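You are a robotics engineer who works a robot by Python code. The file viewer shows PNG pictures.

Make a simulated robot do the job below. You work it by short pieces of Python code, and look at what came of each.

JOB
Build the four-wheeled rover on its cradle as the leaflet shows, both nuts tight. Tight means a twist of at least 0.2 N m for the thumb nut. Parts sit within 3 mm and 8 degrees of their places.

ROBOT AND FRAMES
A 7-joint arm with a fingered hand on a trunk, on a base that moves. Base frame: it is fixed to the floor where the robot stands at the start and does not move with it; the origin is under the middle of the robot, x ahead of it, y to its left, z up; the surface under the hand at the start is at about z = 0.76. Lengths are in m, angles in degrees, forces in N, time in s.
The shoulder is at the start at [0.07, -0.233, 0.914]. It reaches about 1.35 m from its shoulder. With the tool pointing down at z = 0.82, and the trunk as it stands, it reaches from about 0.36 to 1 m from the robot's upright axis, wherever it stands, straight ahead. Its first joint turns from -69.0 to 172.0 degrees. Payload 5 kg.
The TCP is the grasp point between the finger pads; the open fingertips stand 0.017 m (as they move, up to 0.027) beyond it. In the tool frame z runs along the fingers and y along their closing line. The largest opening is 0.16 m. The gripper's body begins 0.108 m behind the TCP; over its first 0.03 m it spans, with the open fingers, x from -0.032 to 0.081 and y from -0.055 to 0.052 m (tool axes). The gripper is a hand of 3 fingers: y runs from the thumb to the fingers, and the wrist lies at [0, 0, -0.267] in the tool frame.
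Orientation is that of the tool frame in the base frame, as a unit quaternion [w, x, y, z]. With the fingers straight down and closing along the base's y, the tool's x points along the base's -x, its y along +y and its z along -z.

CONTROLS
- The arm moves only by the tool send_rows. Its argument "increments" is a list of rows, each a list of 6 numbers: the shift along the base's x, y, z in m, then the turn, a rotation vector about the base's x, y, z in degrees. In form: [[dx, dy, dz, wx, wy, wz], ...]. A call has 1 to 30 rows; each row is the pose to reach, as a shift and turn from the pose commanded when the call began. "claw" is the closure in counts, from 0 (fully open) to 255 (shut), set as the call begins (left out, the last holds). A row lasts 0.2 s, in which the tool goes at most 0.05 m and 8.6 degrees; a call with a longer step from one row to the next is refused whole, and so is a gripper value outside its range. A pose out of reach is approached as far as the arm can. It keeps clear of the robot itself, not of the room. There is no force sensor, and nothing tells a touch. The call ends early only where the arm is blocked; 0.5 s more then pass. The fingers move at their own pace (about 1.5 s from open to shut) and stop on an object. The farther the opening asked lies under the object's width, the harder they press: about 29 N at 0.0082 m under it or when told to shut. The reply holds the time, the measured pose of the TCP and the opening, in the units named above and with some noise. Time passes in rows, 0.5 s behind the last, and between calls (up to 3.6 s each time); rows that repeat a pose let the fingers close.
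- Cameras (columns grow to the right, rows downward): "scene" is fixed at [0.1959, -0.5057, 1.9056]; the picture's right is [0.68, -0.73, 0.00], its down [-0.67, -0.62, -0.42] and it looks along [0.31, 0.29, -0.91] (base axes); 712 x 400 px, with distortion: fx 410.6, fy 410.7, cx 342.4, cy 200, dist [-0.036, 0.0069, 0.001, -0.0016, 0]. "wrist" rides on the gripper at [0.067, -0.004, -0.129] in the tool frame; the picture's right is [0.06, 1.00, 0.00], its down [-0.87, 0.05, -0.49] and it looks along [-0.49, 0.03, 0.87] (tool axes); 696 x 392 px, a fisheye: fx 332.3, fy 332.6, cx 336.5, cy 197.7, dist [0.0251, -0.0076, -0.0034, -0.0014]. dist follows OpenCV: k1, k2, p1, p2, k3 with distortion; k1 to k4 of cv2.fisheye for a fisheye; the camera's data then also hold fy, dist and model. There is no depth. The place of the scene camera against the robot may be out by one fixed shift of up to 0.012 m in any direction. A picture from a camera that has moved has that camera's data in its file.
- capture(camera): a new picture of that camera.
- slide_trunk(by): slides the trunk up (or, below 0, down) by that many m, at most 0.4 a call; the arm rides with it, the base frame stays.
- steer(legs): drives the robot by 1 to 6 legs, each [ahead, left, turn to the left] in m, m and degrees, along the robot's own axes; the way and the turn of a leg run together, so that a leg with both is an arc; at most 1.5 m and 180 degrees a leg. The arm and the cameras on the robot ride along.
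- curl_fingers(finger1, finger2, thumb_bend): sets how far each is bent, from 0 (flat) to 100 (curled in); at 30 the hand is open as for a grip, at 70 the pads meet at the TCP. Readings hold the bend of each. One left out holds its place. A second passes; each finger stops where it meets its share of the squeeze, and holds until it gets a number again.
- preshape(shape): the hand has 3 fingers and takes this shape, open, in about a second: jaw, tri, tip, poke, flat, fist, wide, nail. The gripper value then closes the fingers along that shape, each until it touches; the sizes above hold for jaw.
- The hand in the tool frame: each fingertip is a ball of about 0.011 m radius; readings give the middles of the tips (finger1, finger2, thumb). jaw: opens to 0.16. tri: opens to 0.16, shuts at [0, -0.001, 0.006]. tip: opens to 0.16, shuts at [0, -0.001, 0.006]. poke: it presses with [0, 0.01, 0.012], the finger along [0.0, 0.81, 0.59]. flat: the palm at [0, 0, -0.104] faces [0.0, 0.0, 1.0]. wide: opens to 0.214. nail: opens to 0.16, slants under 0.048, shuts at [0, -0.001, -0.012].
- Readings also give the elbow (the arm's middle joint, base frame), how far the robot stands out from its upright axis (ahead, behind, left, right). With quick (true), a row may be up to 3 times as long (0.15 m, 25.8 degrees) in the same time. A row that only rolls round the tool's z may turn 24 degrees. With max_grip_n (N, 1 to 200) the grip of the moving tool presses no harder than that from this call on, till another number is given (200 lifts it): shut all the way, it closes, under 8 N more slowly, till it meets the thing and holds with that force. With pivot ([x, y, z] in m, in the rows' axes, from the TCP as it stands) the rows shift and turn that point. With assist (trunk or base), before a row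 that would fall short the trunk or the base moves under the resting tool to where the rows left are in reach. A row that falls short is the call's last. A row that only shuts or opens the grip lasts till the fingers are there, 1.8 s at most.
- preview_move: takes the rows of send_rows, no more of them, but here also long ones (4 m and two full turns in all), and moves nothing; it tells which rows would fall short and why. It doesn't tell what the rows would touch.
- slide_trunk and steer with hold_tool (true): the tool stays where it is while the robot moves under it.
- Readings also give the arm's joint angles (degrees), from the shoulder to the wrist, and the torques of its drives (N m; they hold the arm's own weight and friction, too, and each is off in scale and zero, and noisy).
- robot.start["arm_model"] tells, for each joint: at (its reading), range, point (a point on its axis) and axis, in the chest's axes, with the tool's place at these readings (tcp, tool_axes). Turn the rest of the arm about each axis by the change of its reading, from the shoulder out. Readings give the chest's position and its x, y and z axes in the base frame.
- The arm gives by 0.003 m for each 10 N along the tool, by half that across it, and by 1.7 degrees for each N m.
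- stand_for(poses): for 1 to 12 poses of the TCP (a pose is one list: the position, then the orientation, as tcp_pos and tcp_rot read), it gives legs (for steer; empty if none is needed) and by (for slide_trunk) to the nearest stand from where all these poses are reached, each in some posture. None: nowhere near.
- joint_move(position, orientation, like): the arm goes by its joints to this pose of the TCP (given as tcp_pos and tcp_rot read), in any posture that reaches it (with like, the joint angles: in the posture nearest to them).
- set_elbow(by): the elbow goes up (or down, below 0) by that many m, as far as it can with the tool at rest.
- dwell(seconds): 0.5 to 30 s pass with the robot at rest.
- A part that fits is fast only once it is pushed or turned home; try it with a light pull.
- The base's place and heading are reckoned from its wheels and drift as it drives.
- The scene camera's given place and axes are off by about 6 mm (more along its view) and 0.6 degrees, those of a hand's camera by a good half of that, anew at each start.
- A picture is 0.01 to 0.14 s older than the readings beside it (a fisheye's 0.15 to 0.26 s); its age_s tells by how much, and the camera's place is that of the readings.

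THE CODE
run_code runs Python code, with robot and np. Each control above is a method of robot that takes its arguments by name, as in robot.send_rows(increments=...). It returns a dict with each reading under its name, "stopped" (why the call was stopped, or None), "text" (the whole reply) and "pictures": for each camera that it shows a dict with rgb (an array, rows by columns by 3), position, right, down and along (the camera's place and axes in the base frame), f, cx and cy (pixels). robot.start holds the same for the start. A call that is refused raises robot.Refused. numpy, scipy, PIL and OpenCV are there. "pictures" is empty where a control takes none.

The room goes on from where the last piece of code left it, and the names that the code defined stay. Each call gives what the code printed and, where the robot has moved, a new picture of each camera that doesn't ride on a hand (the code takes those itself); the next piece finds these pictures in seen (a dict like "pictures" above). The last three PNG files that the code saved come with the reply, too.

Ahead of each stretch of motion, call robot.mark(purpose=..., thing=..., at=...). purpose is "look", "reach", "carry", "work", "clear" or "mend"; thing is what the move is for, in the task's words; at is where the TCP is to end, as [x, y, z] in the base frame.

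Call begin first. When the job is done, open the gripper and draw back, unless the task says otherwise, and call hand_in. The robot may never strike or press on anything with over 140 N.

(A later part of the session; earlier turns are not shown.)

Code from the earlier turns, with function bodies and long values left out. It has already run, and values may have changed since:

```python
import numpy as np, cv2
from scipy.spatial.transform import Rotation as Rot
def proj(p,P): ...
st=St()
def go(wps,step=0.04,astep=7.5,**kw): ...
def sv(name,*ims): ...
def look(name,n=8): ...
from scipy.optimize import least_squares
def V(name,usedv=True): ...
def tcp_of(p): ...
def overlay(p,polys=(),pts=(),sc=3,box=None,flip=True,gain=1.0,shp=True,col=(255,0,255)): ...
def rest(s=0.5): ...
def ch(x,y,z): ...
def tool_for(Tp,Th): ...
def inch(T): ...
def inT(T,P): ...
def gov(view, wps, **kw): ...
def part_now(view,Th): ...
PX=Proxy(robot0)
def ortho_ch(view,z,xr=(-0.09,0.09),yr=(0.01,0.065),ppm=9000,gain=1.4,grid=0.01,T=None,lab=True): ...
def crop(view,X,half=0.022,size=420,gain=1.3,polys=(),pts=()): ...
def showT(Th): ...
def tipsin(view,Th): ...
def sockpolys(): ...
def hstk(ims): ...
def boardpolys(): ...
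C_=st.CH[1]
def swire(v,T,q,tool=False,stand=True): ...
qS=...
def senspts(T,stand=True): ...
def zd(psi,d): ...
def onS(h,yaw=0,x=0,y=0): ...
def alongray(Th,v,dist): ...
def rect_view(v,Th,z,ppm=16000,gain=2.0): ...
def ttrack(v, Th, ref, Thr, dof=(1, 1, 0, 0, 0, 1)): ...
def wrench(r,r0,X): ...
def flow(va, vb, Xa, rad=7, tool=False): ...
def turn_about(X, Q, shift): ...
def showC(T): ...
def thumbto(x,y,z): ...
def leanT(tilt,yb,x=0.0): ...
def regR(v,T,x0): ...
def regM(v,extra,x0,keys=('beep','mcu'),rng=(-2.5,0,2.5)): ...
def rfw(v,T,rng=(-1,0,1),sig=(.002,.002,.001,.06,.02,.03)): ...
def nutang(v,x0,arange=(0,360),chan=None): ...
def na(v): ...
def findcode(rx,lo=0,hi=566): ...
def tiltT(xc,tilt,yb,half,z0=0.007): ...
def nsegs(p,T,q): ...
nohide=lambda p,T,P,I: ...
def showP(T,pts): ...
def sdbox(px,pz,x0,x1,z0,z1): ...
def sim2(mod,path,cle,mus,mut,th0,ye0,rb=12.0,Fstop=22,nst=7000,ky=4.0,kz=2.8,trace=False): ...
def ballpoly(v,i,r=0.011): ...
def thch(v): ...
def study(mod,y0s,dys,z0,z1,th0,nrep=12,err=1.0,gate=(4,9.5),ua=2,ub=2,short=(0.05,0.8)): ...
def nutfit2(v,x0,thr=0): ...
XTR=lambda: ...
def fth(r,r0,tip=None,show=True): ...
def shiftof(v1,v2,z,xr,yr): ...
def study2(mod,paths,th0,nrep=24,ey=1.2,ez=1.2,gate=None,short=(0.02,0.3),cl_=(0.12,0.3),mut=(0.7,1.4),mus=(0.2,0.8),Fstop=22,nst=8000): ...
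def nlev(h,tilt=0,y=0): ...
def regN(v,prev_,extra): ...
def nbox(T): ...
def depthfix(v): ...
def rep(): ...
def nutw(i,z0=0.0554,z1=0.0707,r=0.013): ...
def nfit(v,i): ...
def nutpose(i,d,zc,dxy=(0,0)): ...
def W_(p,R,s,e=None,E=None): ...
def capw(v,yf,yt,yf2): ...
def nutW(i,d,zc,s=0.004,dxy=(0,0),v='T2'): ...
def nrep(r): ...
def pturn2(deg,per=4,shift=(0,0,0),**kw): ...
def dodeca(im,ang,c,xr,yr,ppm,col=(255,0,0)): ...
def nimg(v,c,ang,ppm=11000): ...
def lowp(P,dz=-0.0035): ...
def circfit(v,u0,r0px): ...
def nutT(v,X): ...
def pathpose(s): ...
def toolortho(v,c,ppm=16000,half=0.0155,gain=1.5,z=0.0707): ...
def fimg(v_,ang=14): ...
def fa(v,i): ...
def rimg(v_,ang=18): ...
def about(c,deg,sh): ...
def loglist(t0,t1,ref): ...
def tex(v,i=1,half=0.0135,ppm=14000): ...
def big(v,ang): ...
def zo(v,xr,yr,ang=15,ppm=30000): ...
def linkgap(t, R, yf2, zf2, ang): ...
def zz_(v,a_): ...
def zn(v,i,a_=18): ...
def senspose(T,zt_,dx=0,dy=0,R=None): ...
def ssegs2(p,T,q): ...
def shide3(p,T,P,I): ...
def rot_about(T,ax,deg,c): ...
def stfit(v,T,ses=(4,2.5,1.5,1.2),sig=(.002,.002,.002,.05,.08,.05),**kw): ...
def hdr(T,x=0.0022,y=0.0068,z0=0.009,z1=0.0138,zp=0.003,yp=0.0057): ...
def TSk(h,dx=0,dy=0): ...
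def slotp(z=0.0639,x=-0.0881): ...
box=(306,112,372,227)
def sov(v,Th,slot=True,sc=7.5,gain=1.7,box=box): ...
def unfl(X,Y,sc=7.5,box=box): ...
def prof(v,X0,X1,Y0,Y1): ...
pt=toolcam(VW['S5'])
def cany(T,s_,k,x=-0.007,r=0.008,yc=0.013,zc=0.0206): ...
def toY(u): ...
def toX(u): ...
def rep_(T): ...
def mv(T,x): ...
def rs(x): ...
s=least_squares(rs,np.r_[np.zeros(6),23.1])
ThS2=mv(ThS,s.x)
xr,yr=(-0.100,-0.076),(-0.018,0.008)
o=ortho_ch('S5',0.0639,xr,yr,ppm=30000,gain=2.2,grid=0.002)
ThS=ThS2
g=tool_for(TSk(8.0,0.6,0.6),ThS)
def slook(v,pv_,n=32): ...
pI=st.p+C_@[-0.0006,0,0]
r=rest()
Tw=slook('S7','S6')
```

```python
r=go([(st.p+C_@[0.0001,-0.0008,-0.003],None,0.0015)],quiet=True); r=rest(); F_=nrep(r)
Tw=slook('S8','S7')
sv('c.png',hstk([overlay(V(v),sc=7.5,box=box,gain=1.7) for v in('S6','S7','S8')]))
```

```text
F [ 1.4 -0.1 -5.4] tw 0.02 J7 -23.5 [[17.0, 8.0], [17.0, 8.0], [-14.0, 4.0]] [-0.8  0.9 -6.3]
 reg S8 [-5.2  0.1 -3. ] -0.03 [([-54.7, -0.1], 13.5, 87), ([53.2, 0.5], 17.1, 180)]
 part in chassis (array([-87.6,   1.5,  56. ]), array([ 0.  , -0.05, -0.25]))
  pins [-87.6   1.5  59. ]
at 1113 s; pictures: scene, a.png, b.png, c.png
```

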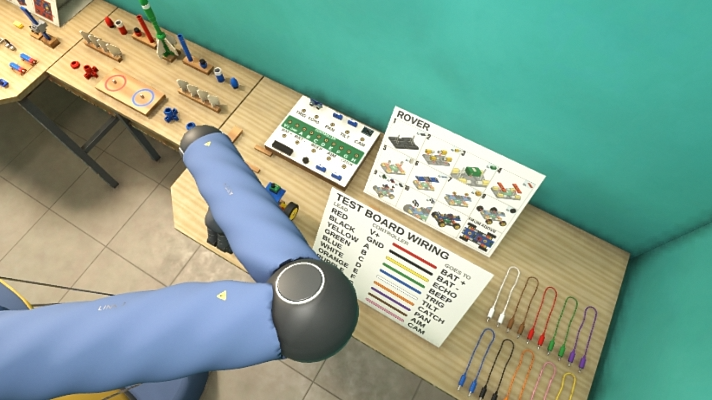

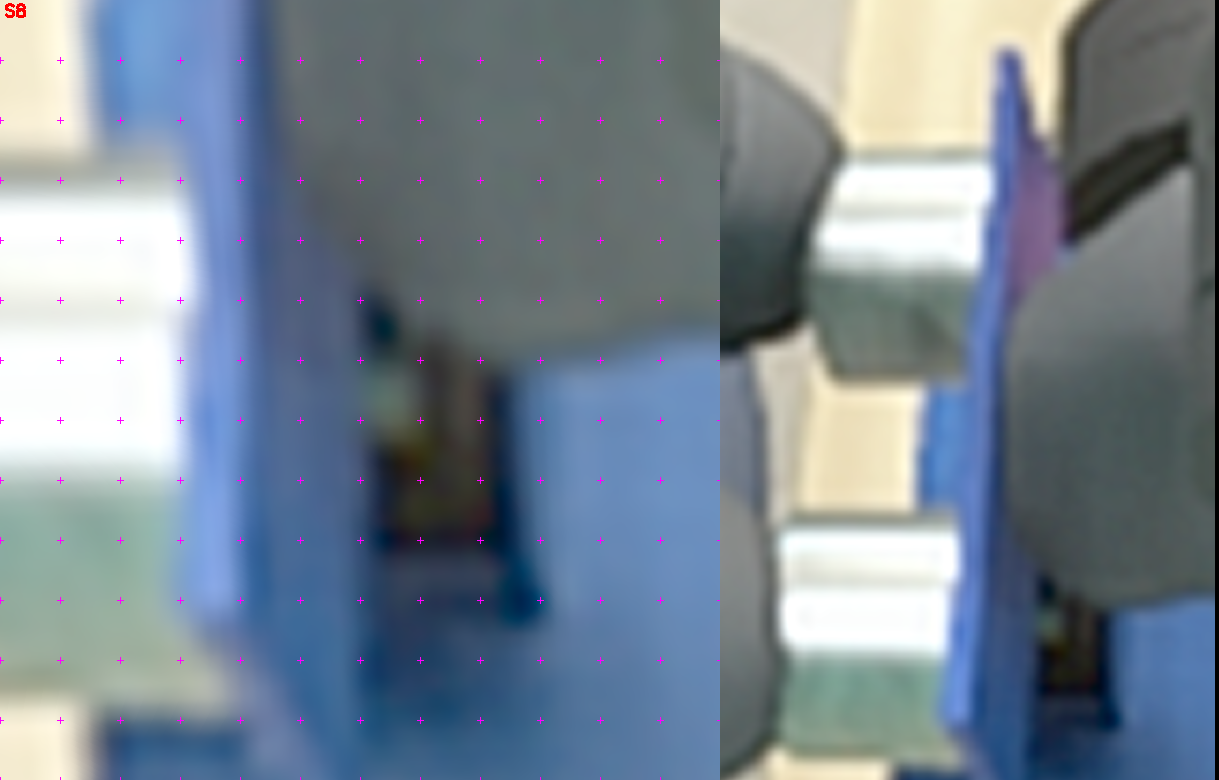

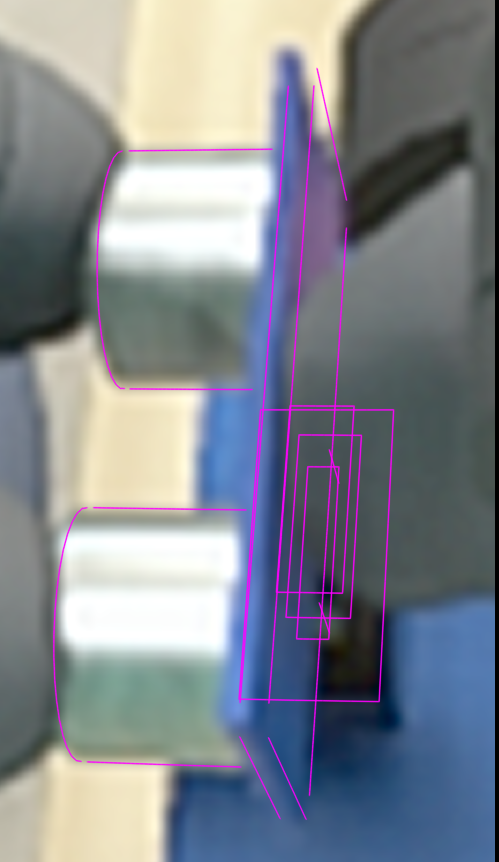

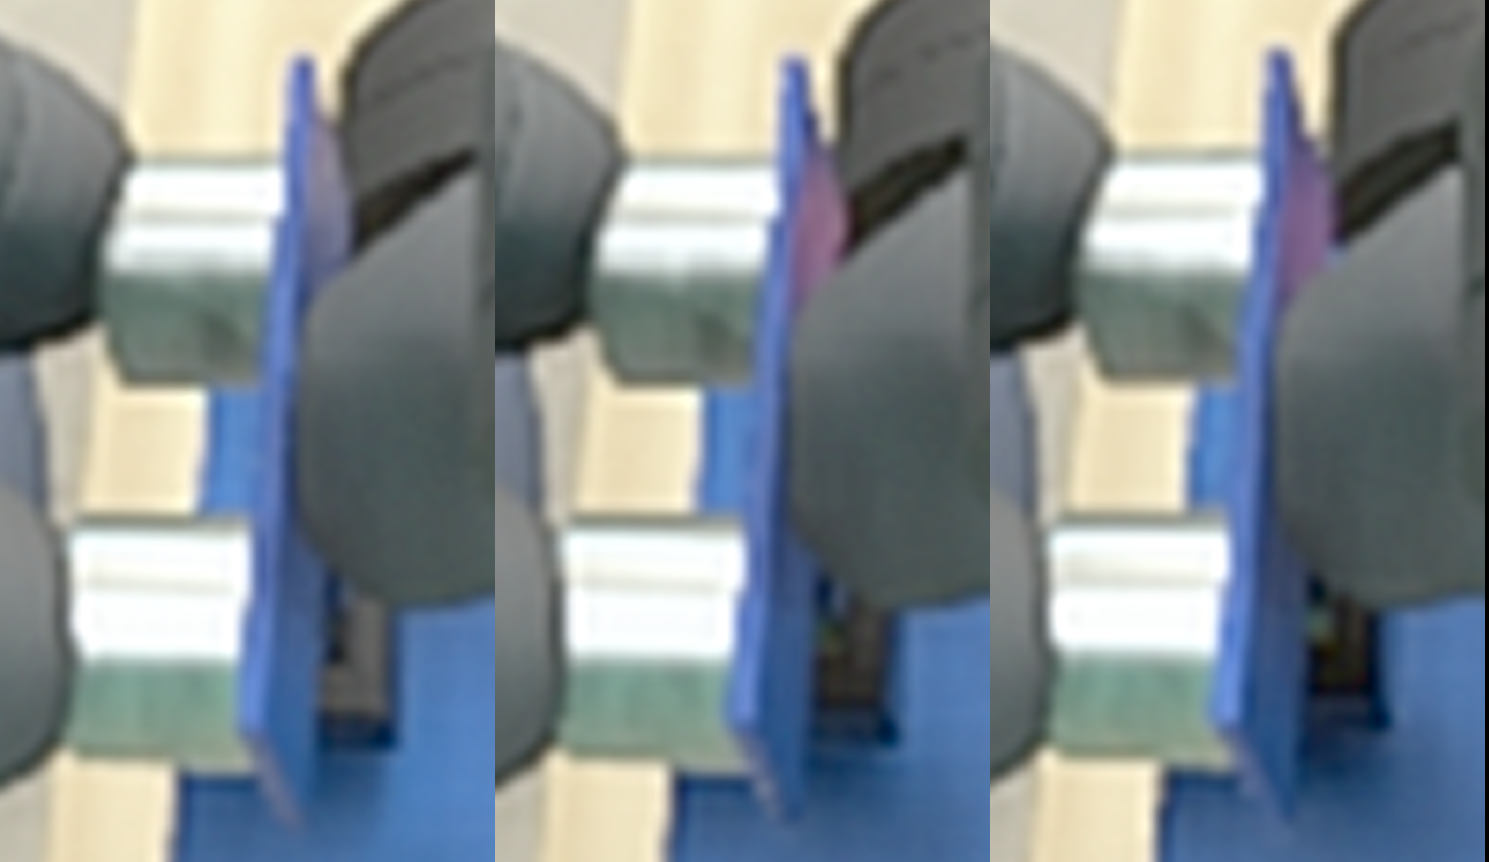

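```python
PX.mark(purpose='work',thing='ultrasonic sensor, pressed home',at=(st.p+[0,0,-0.002]).tolist())
r=go([(st.p+C_@[0.0002,-0.0006,-0.0032],None,0.0016)],quiet=True); F_=nrep(r)
Tw=slook('S9','S8')
sv('c.png',hstk([overlay(V(v),sc=7.5,box=box,gain=1.7) for v in('S7','S8','S9')]))
```

```text
F [ 2.1 -2.  -9.2] tw -0.01 J7 -24.0 [[18.0, 8.0], [16.0, 7.0], [-15.0, 6.0]] [ 0.3 -0.9 -9.5]
 reg S9 [-5.3  1.5 -3.2] -0.26 [([-54.7, -0.1], 13.0, 78), ([53.2, 0.5], 17.2, 180)]
 part in chassis (array([-87.3,   0.8,  54. ]), array([ 0.03, -0.11, -0.33]))
  pins [-87.3   0.8  57. ]
at 1114 s; pictures: scene, a.png, b.png, c.png
```

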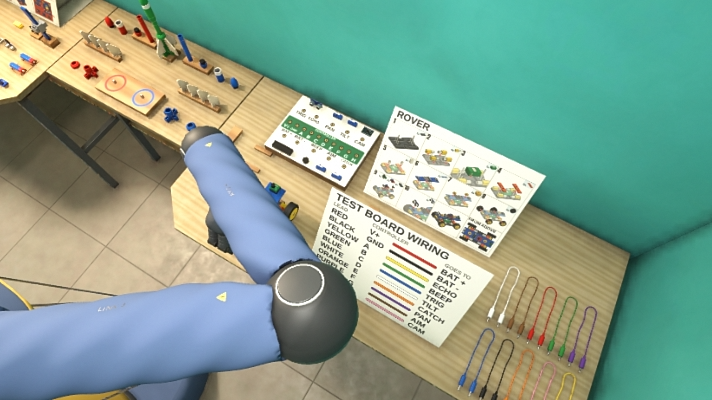

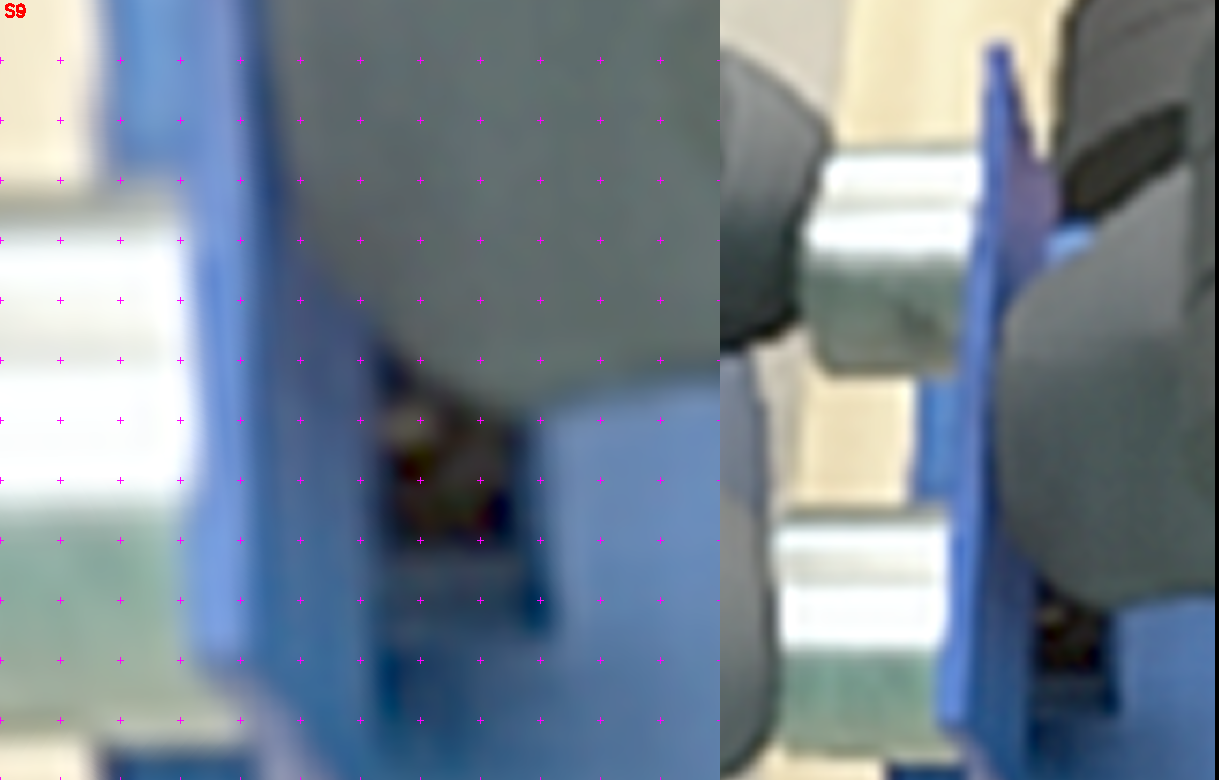

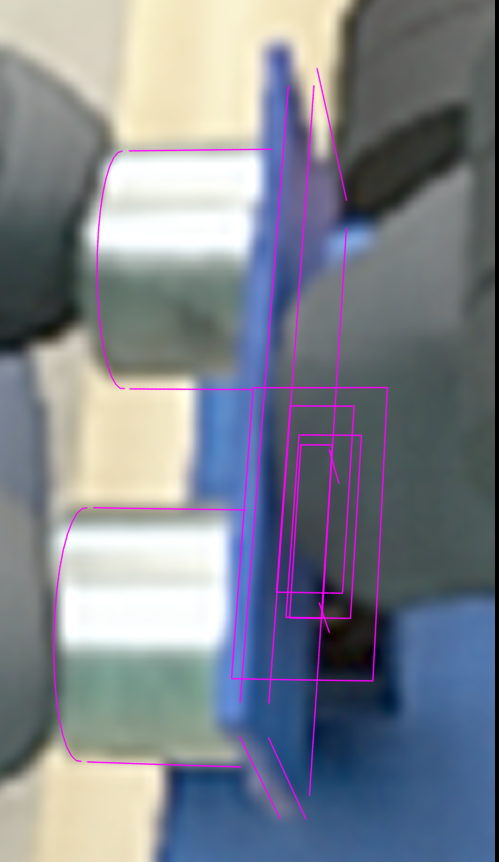

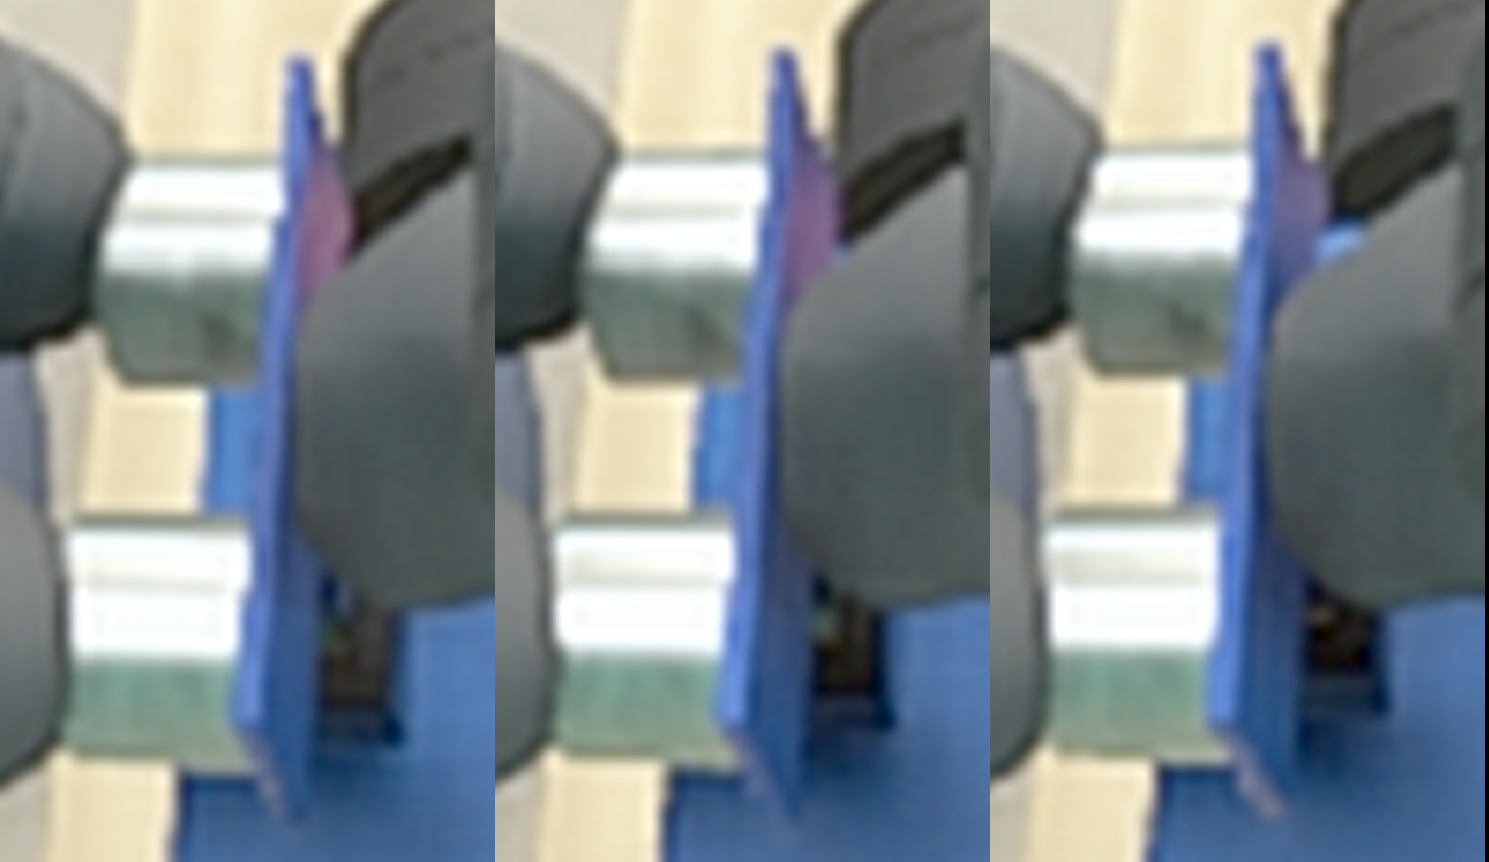

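```python
r=go([(st.p+C_@[-0.0002,0.0003,-0.003],None,0.0015)],quiet=True); F_=nrep(r)
Tw=slook('S10','S9')
sv('c.png',hstk([overlay(V(v),sc=7.5,box=box,gain=1.7) for v in('S8','S9','S10')]))
sv('b.png',hstk([ortho_ch(v,0.078,(-0.108,-0.078),(-0.030,0.030),ppm=12000,gain=1.8,grid=0.005) for v in('S7','S8','S9','S10')]))
```

```text
F [ 2.5 -1.  -9.6] tw 0.03 J7 -23.9 [[18.0, 8.0], [16.0, 7.0], [-15.0, 6.0]] [ -0.8  -0.2 -11.5]
 reg S10 [-4.2  0.4 -1.9] -0.12 [([-54.7, -0.1], 13.2, 74), ([53.2, 0.5], 17.0, 180)]
 part in chassis (array([-87.1,   0.5,  52.2]), array([ 0.  , -0.02, -0.22]))
  pins [-87.1   0.5  55.2]
at 1115 s; pictures: scene, a.png, c.png, b.png
```

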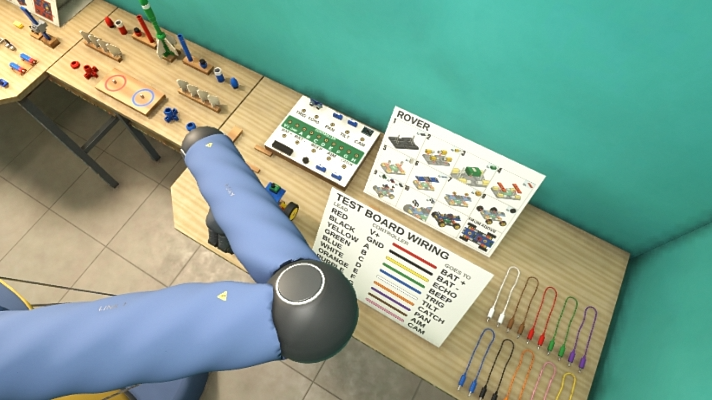

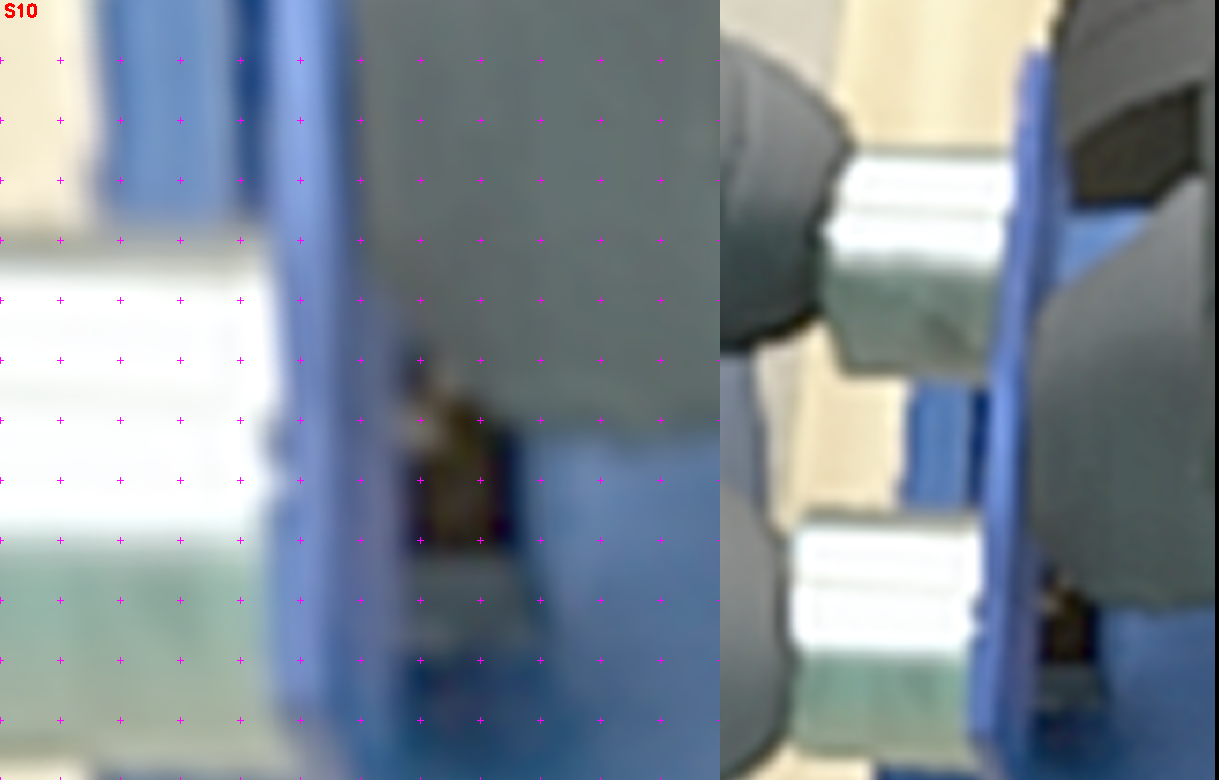

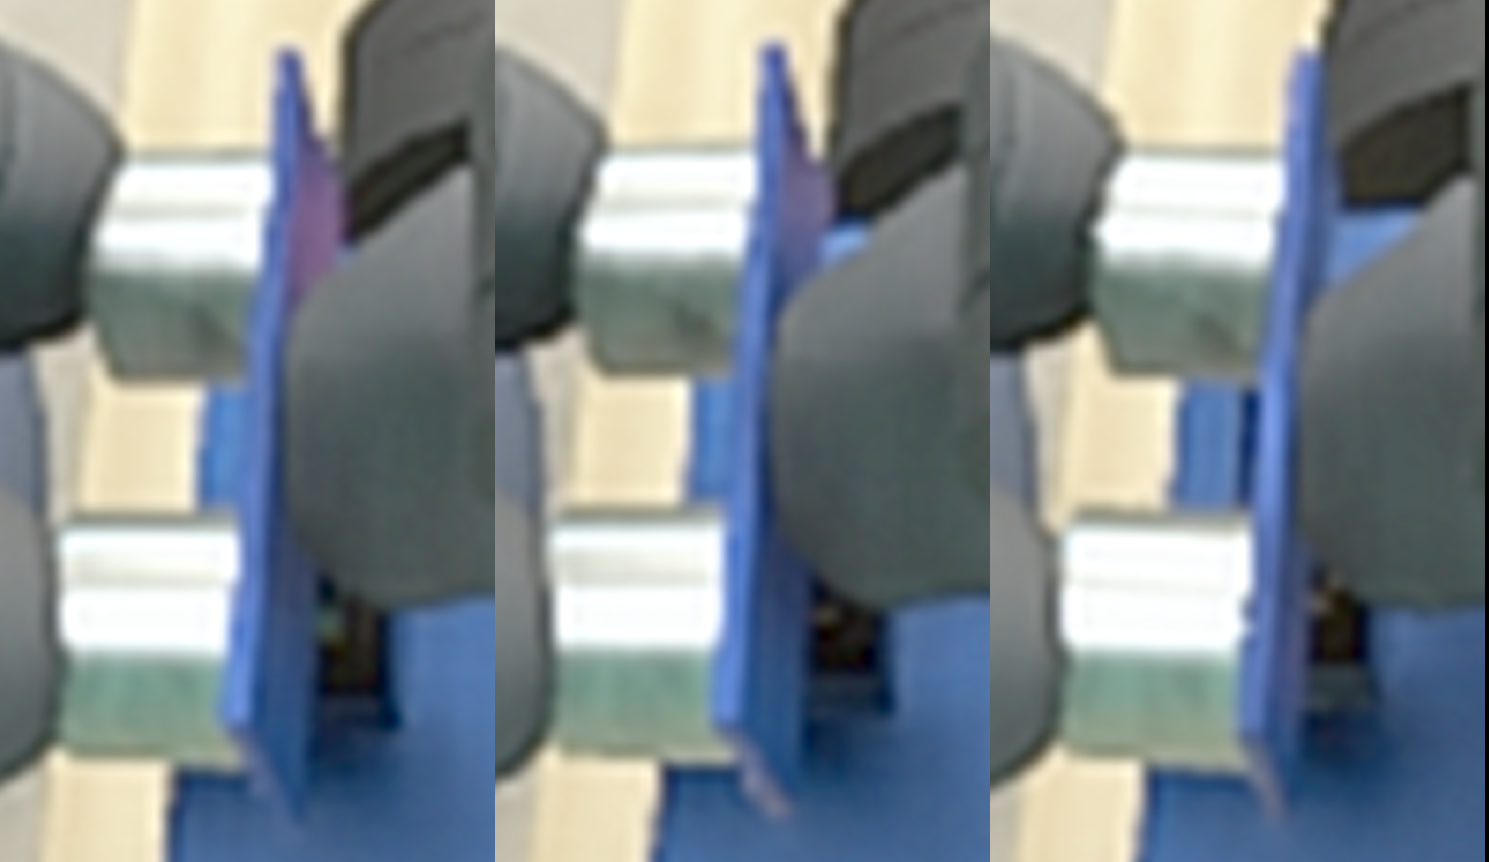

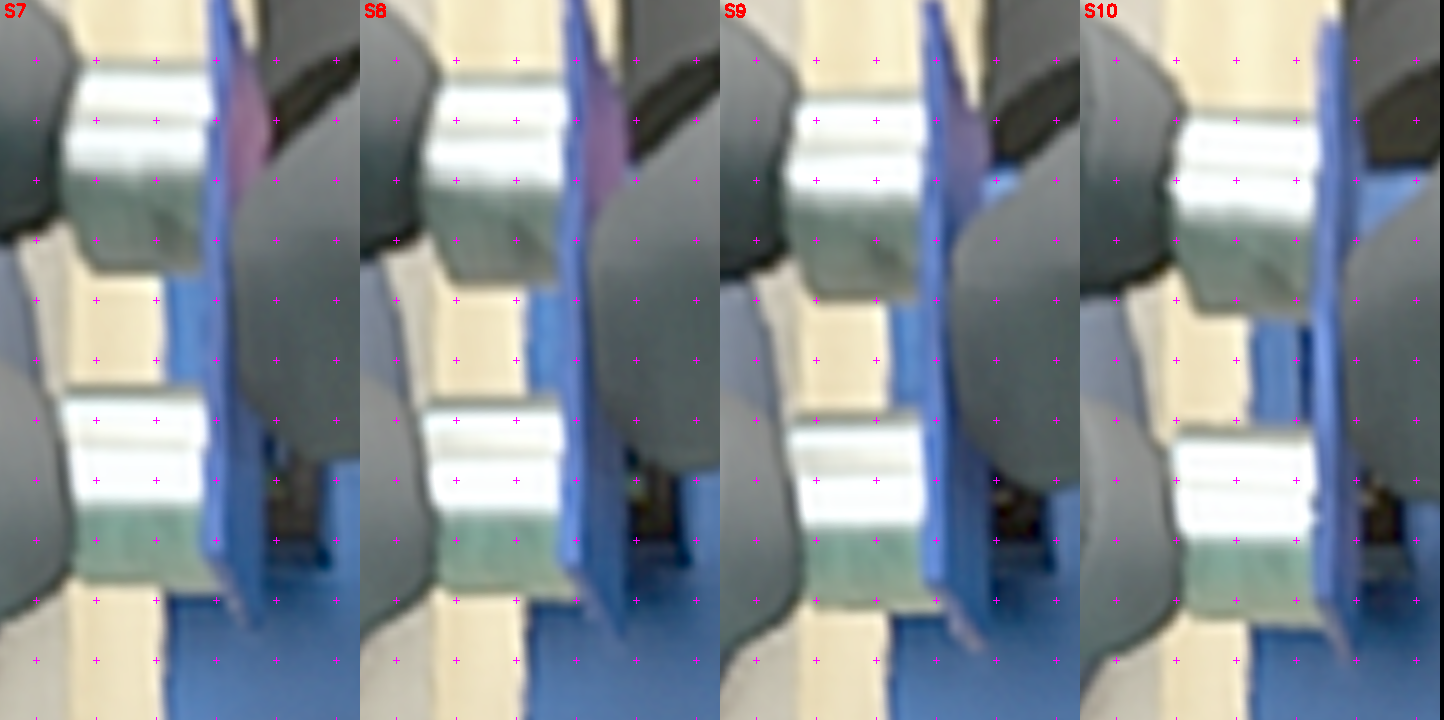

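```python
def sedges(v):
    out=[]
    for a,sg in(((150,240,120,175),-1),((150,230,350,410),1),((110,200,485,525),-1),((110,190,735,790),1)):
        P=prof(v,*a); d=np.gradient(cv2.GaussianBlur(P.sum(1)[:,None],(1,0),0,sigmaY=3)[:,0])*sg; out.append(a[2]+int(d.argmax()))
    return out
for v in('S5','S6','S7','S8','S9','S10'): print(v,sedges(v),inch((tcp_of(V(v))[0],C_))[0])
def sfit2(v,cor,T0):
    e=np.array(sedges(v),float)
    def rs(x):
        T=mv(T0,x)
        a=np.array([toY(cany(T,s_,k,zc=qS[10])) for s_,k in((1,-1),(1,1),(-1,-1),(-1,1))])-e
        U=proj(pt,inT(T,np.array([[0,.0225,.0326],[0,-.0225,.0326],[0,-.0225,.0136]])))
        b=np.array([[toX(u),toY(u)] for u in U])-cor
        return np.r_[a/2,(b/[[1.5,3],[1.5,4],[2,4]]).ravel(),x/[3,3,4,3,6,3]]
    s=least_squares(rs,np.zeros(6)); T=mv(T0,s.x); Tw=part_now(v,T); print('   ',np.round(s.x,1),np.round(np.sqrt(np.diag(np.linalg.inv(s.jac.T@s.jac))),1),'hdr',inch((Tw[0]+Tw[1]@[0,0,0.009],Tw[1]))[0]); return T
for v,cor in(('S6',[[302,58],[250,733],[292,825]]),('S7',[[299,59],[245,725],[288,820]]),('S8',[[288,48],[235,722],[287,818]]),('S9',[[277,44],[232,724],[287,815]]),('S10',[[315,50],[262,735],[284,815]])): T_=sfit2(v,np.array(cor,float),ThS)
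sv('a.png',overlay(V('S10'),nutw(0,0.0707)+sockpolys()+boardpolys(),sc=6,box=(170,70,400,220),gain=1.8))
```

```text
S5 [150, 389, 511, 763] [-91.3  -0.6 102.1]
S6 [150, 389, 511, 762] [-90.1   0.8  95. ]
S7 [150, 389, 511, 762] [-91.    2.   89.9]
S8 [145, 386, 509, 760] [-91.    1.9  87.5]
S9 [137, 378, 502, 759] [-90.8   1.1  85.4]
S10 [142, 378, 504, 758] [-90.5   0.9  83.7]
 part in chassis (array([-86.8,   0.5,  63.5]), array([ 0.11,  0.2 , -0.32]))
    [-0.   0.  -0.   0.1  0.2 -0.1] [0.1 0.3 0.7 0.7 0.5 0.2] hdr [-86.8   0.5  72.5]
 part in chassis (array([-87.9,   1.6,  58.3]), array([-0.55,  0.06, -0.38]))
    [-0.3  0.1 -0.1 -0.4  0.  -0.1] [0.1 0.3 0.7 0.7 0.5 0.2] hdr [-87.9   1.7  67.3]
 part in chassis (array([-87.5,   1.2,  57.3]), array([-0.48, -1.53, -0.14]))
    [-0.4 -0.2  1.3 -0.5 -1.5  0.1] [0.1 0.3 0.7 0.6 0.5 0.2] hdr [-87.7   1.2  66.3]
 part in chassis (array([-87.3,   0.9,  56.1]), array([ 0.57, -1.9 ,  0.3 ]))
    [-0.7 -0.1  2.1  0.6 -1.8  0.6] [0.1 0.3 0.7 0.7 0.5 0.2] hdr [-87.6   0.8  65.1]
 part in chassis (array([-88.4,   1.3,  52.5]), array([ 1.26,  3.77, -0.58]))
    [ 0.2  0.2  0.2  1.3  3.8 -0.4] [0.1 0.3 0.7 0.7 0.5 0.2] hdr [-87.9   1.1  61.5]
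at 1115 s; pictures: a.png
```

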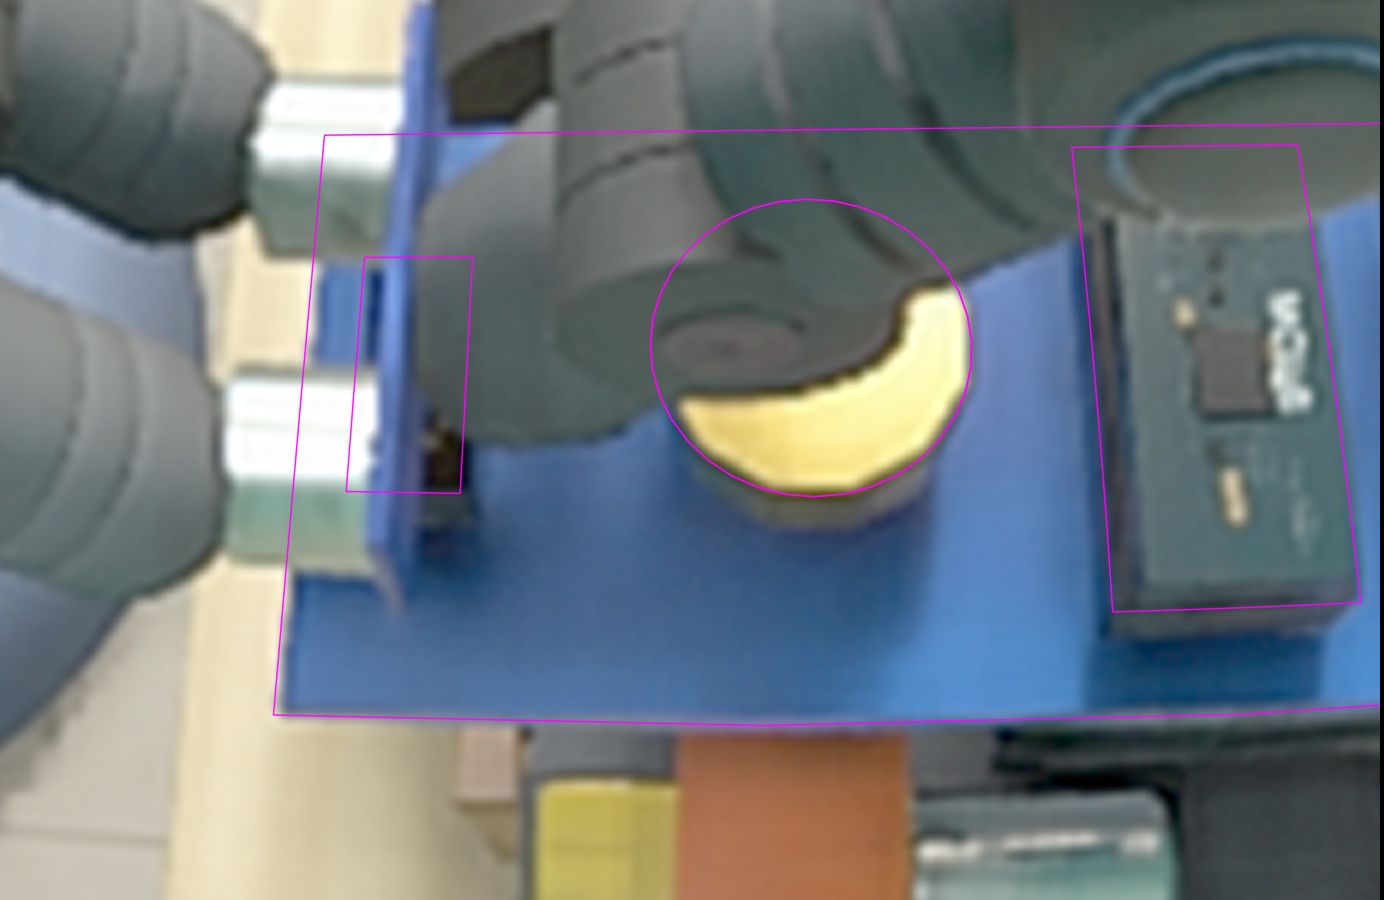

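```python
r=go([(st.p+C_@[-0.0012,-0.0003,-0.0025],None,0.0014)],quiet=True); F_=nrep(r)
Tw=slook('S11','S10'); print(sedges('S11'))
sv('c.png',hstk([overlay(V(v),sc=7.5,box=box,gain=1.7) for v in('S9','S10','S11')]))
sv('b.png',hstk([ortho_ch(v,0.078,(-0.108,-0.078),(-0.030,0.030),ppm=12000,gain=1.8,grid=0.005) for v in('S8','S9','S10','S11')]))
```

```text
F [  3.   -0.9 -13.4] tw 0.02 J7 -23.9 [[18.0, 8.0], [17.0, 7.0], [-15.0, 6.0]] [ -1.8  -0.4 -12.8]
 reg S11 [-4.9 -0.3 -3. ] -0.1 [([-54.7, -0.1], 13.7, 74), ([53.2, 0.5], 17.4, 180)]
 part in chassis (array([-87.5,   0.6,  51.4]), array([ 0.02, -0.1 , -0.22]))
  pins [-87.5   0.6  54.4]
[140, 378, 502, 757]
at 1116 s; pictures: scene, a.png, c.png, b.png
```

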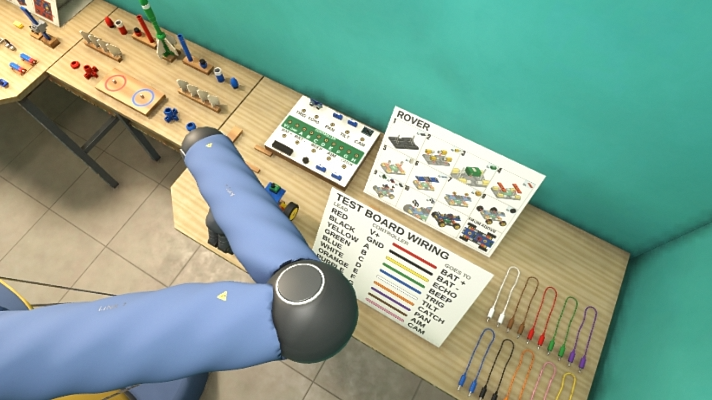

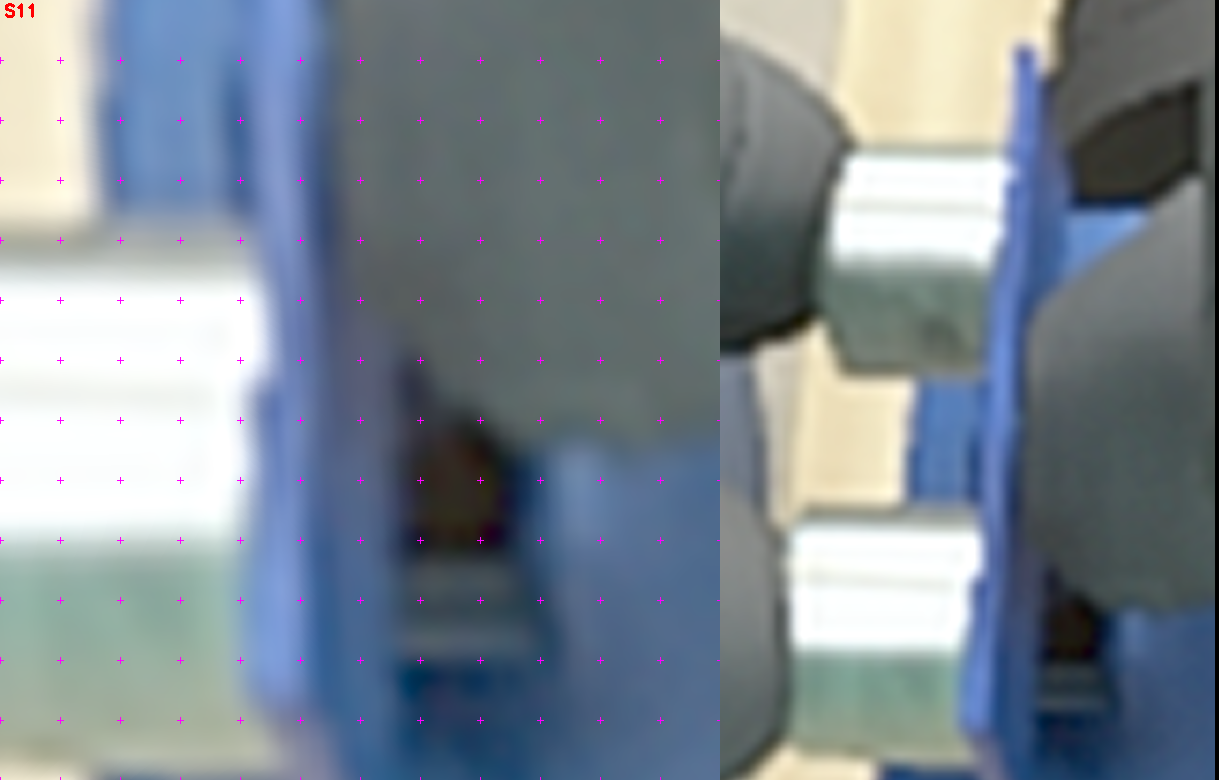

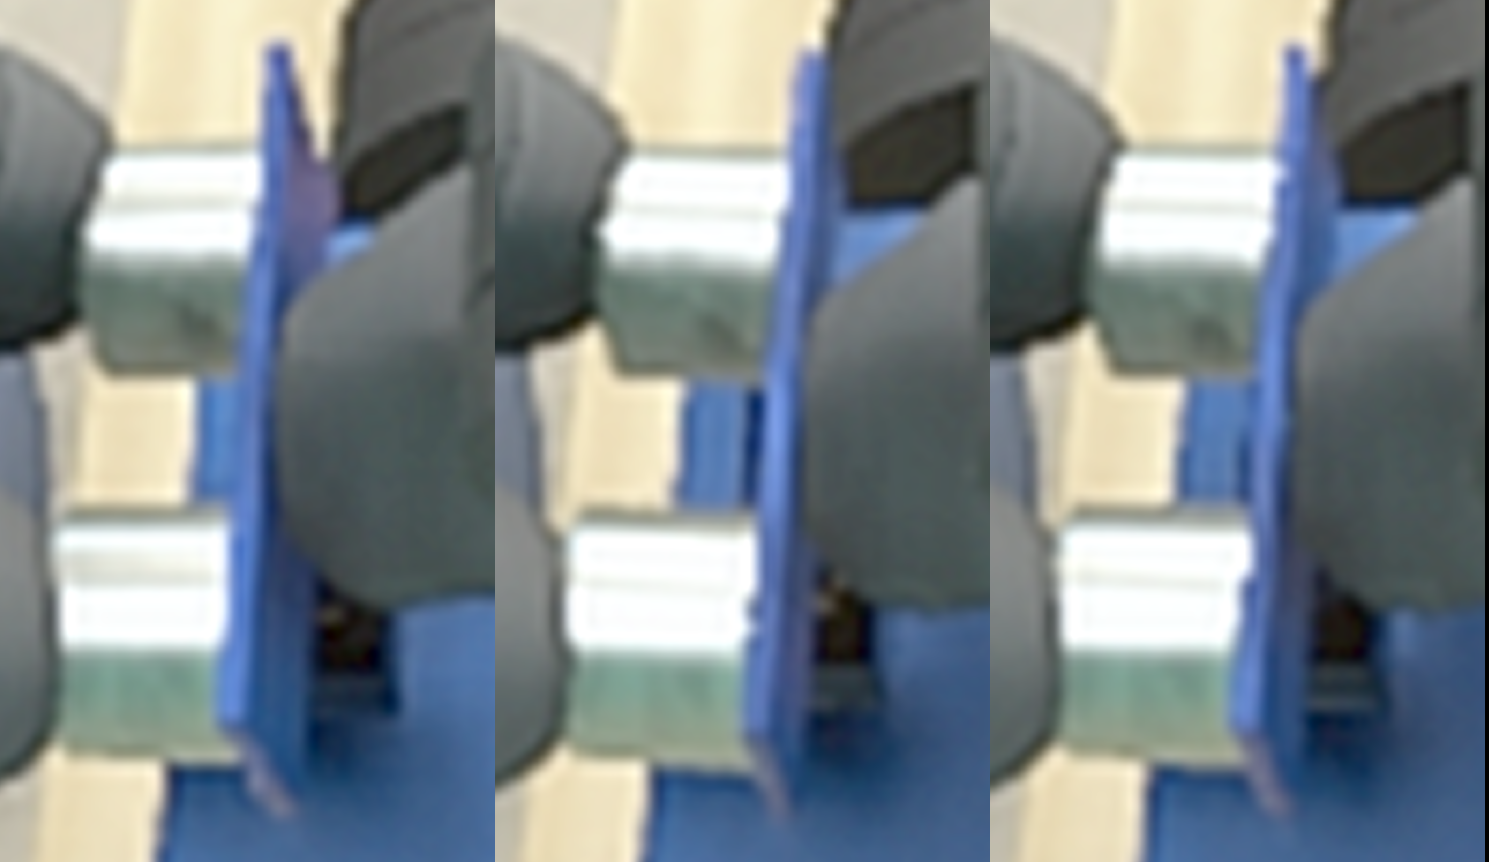

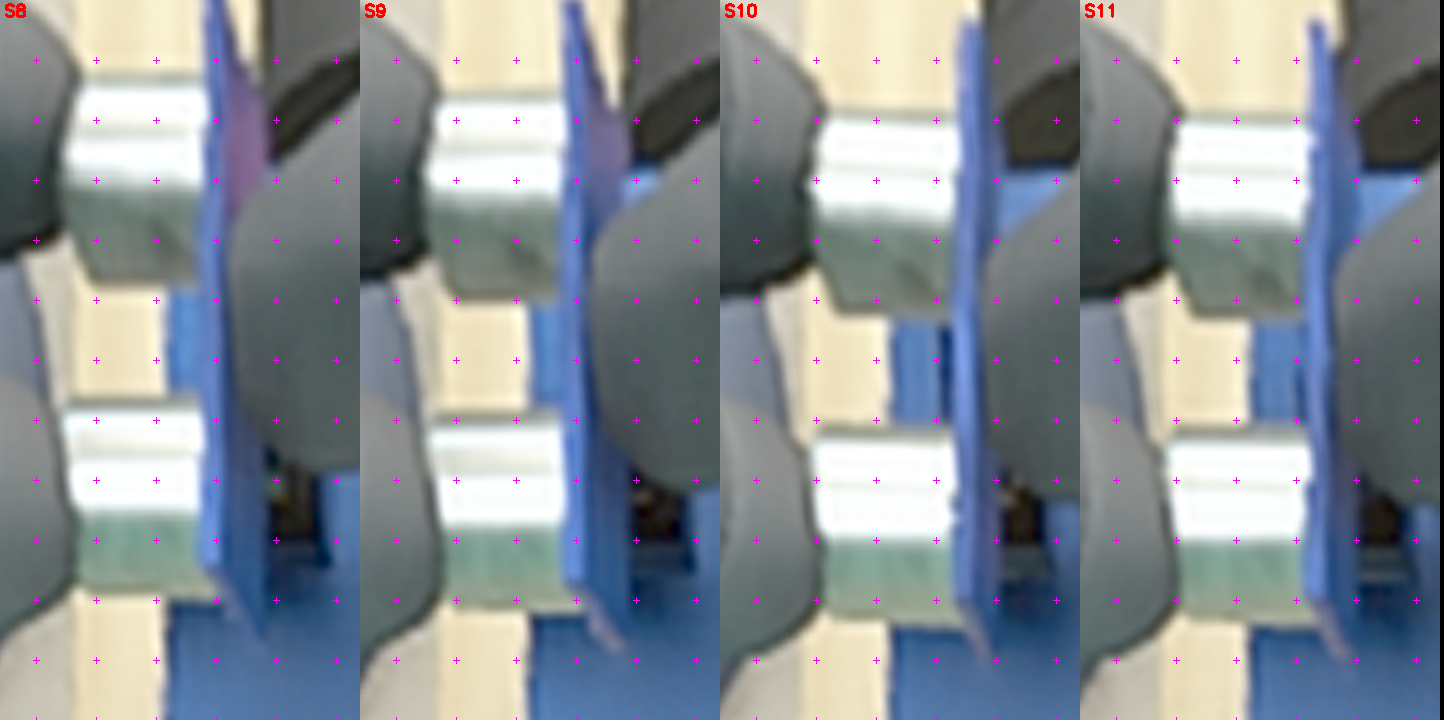

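```python
PX.mark(purpose='clear',thing='ultrasonic sensor',at=(st.p+[0,0,0.03]).tolist())
r=go([(st.p+C_@[0.0003,0,0.004],None,0.004)],quiet=True); F_=nrep(r)
r=PX.curl_fingers(finger1=61.5,finger2=61.5,thumb_bend=68); st.last=r; F_=nrep(r)
look('S12',n=8); regN('S12','S11',XTR())
p_=st.p.copy(); r=go([(p_+C_@[0.0015,0,0.005],None,0.005),(p_+C_@[0.003,0,0.015],None,0.01),(p_+C_@[0.003,0,0.030],None,0.015)],quiet=True); r=rest(); F_=nrep(r); rfree=r
look('S13',n=32); regN('S13','S11',XTR())
TSs=TSk(-2.6,0.6,0.5)
sv('a.png',hstk([crop(v,ch(-0.090,0,0.072),0.04,750,gain=1.8) for v in('S12','S13')]))
sv('b.png',overlay(V('S13'),swire('S13',TSs,qS,False,False)+sockpolys(),sc=4,box=(0,40,400,230),gain=1.6))
```

```text
F [ 2.1 -2.6 -5.6] tw 0.0 J7 -23.9 [[18.0, 8.0], [17.0, 7.0], [-15.0, 6.0]] [ -0.3  -1.4 -11.5]
 F [ 0.4 -0.2 -3.8] tw 0.01 J7 -23.9 [[27.0, 8.0], [25.0, 7.0], [-16.0, 6.0]] [ -0.1  -1.8 -11.9]
 reg S12 [-6.6  0.7 -4.8] -0.19 [([-54.7, -0.1], 12.5, 71), ([53.2, 0.5], 17.1, 180)]
 F [ 0.1  0.1 -0.9] tw -0.03 J7 -23.1 [[28.0, 6.0], [29.0, 6.0], [-16.0, 6.0]] [ 1.1 -0.9 16.8]
 reg S13 [-5.7 -0.3 -2.4] 0.04 [([-54.7, -0.2], 13.1, 105), ([53.2, 0.6], 17.4, 180)]
at 1120 s; pictures: scene, a.png, b.png
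```

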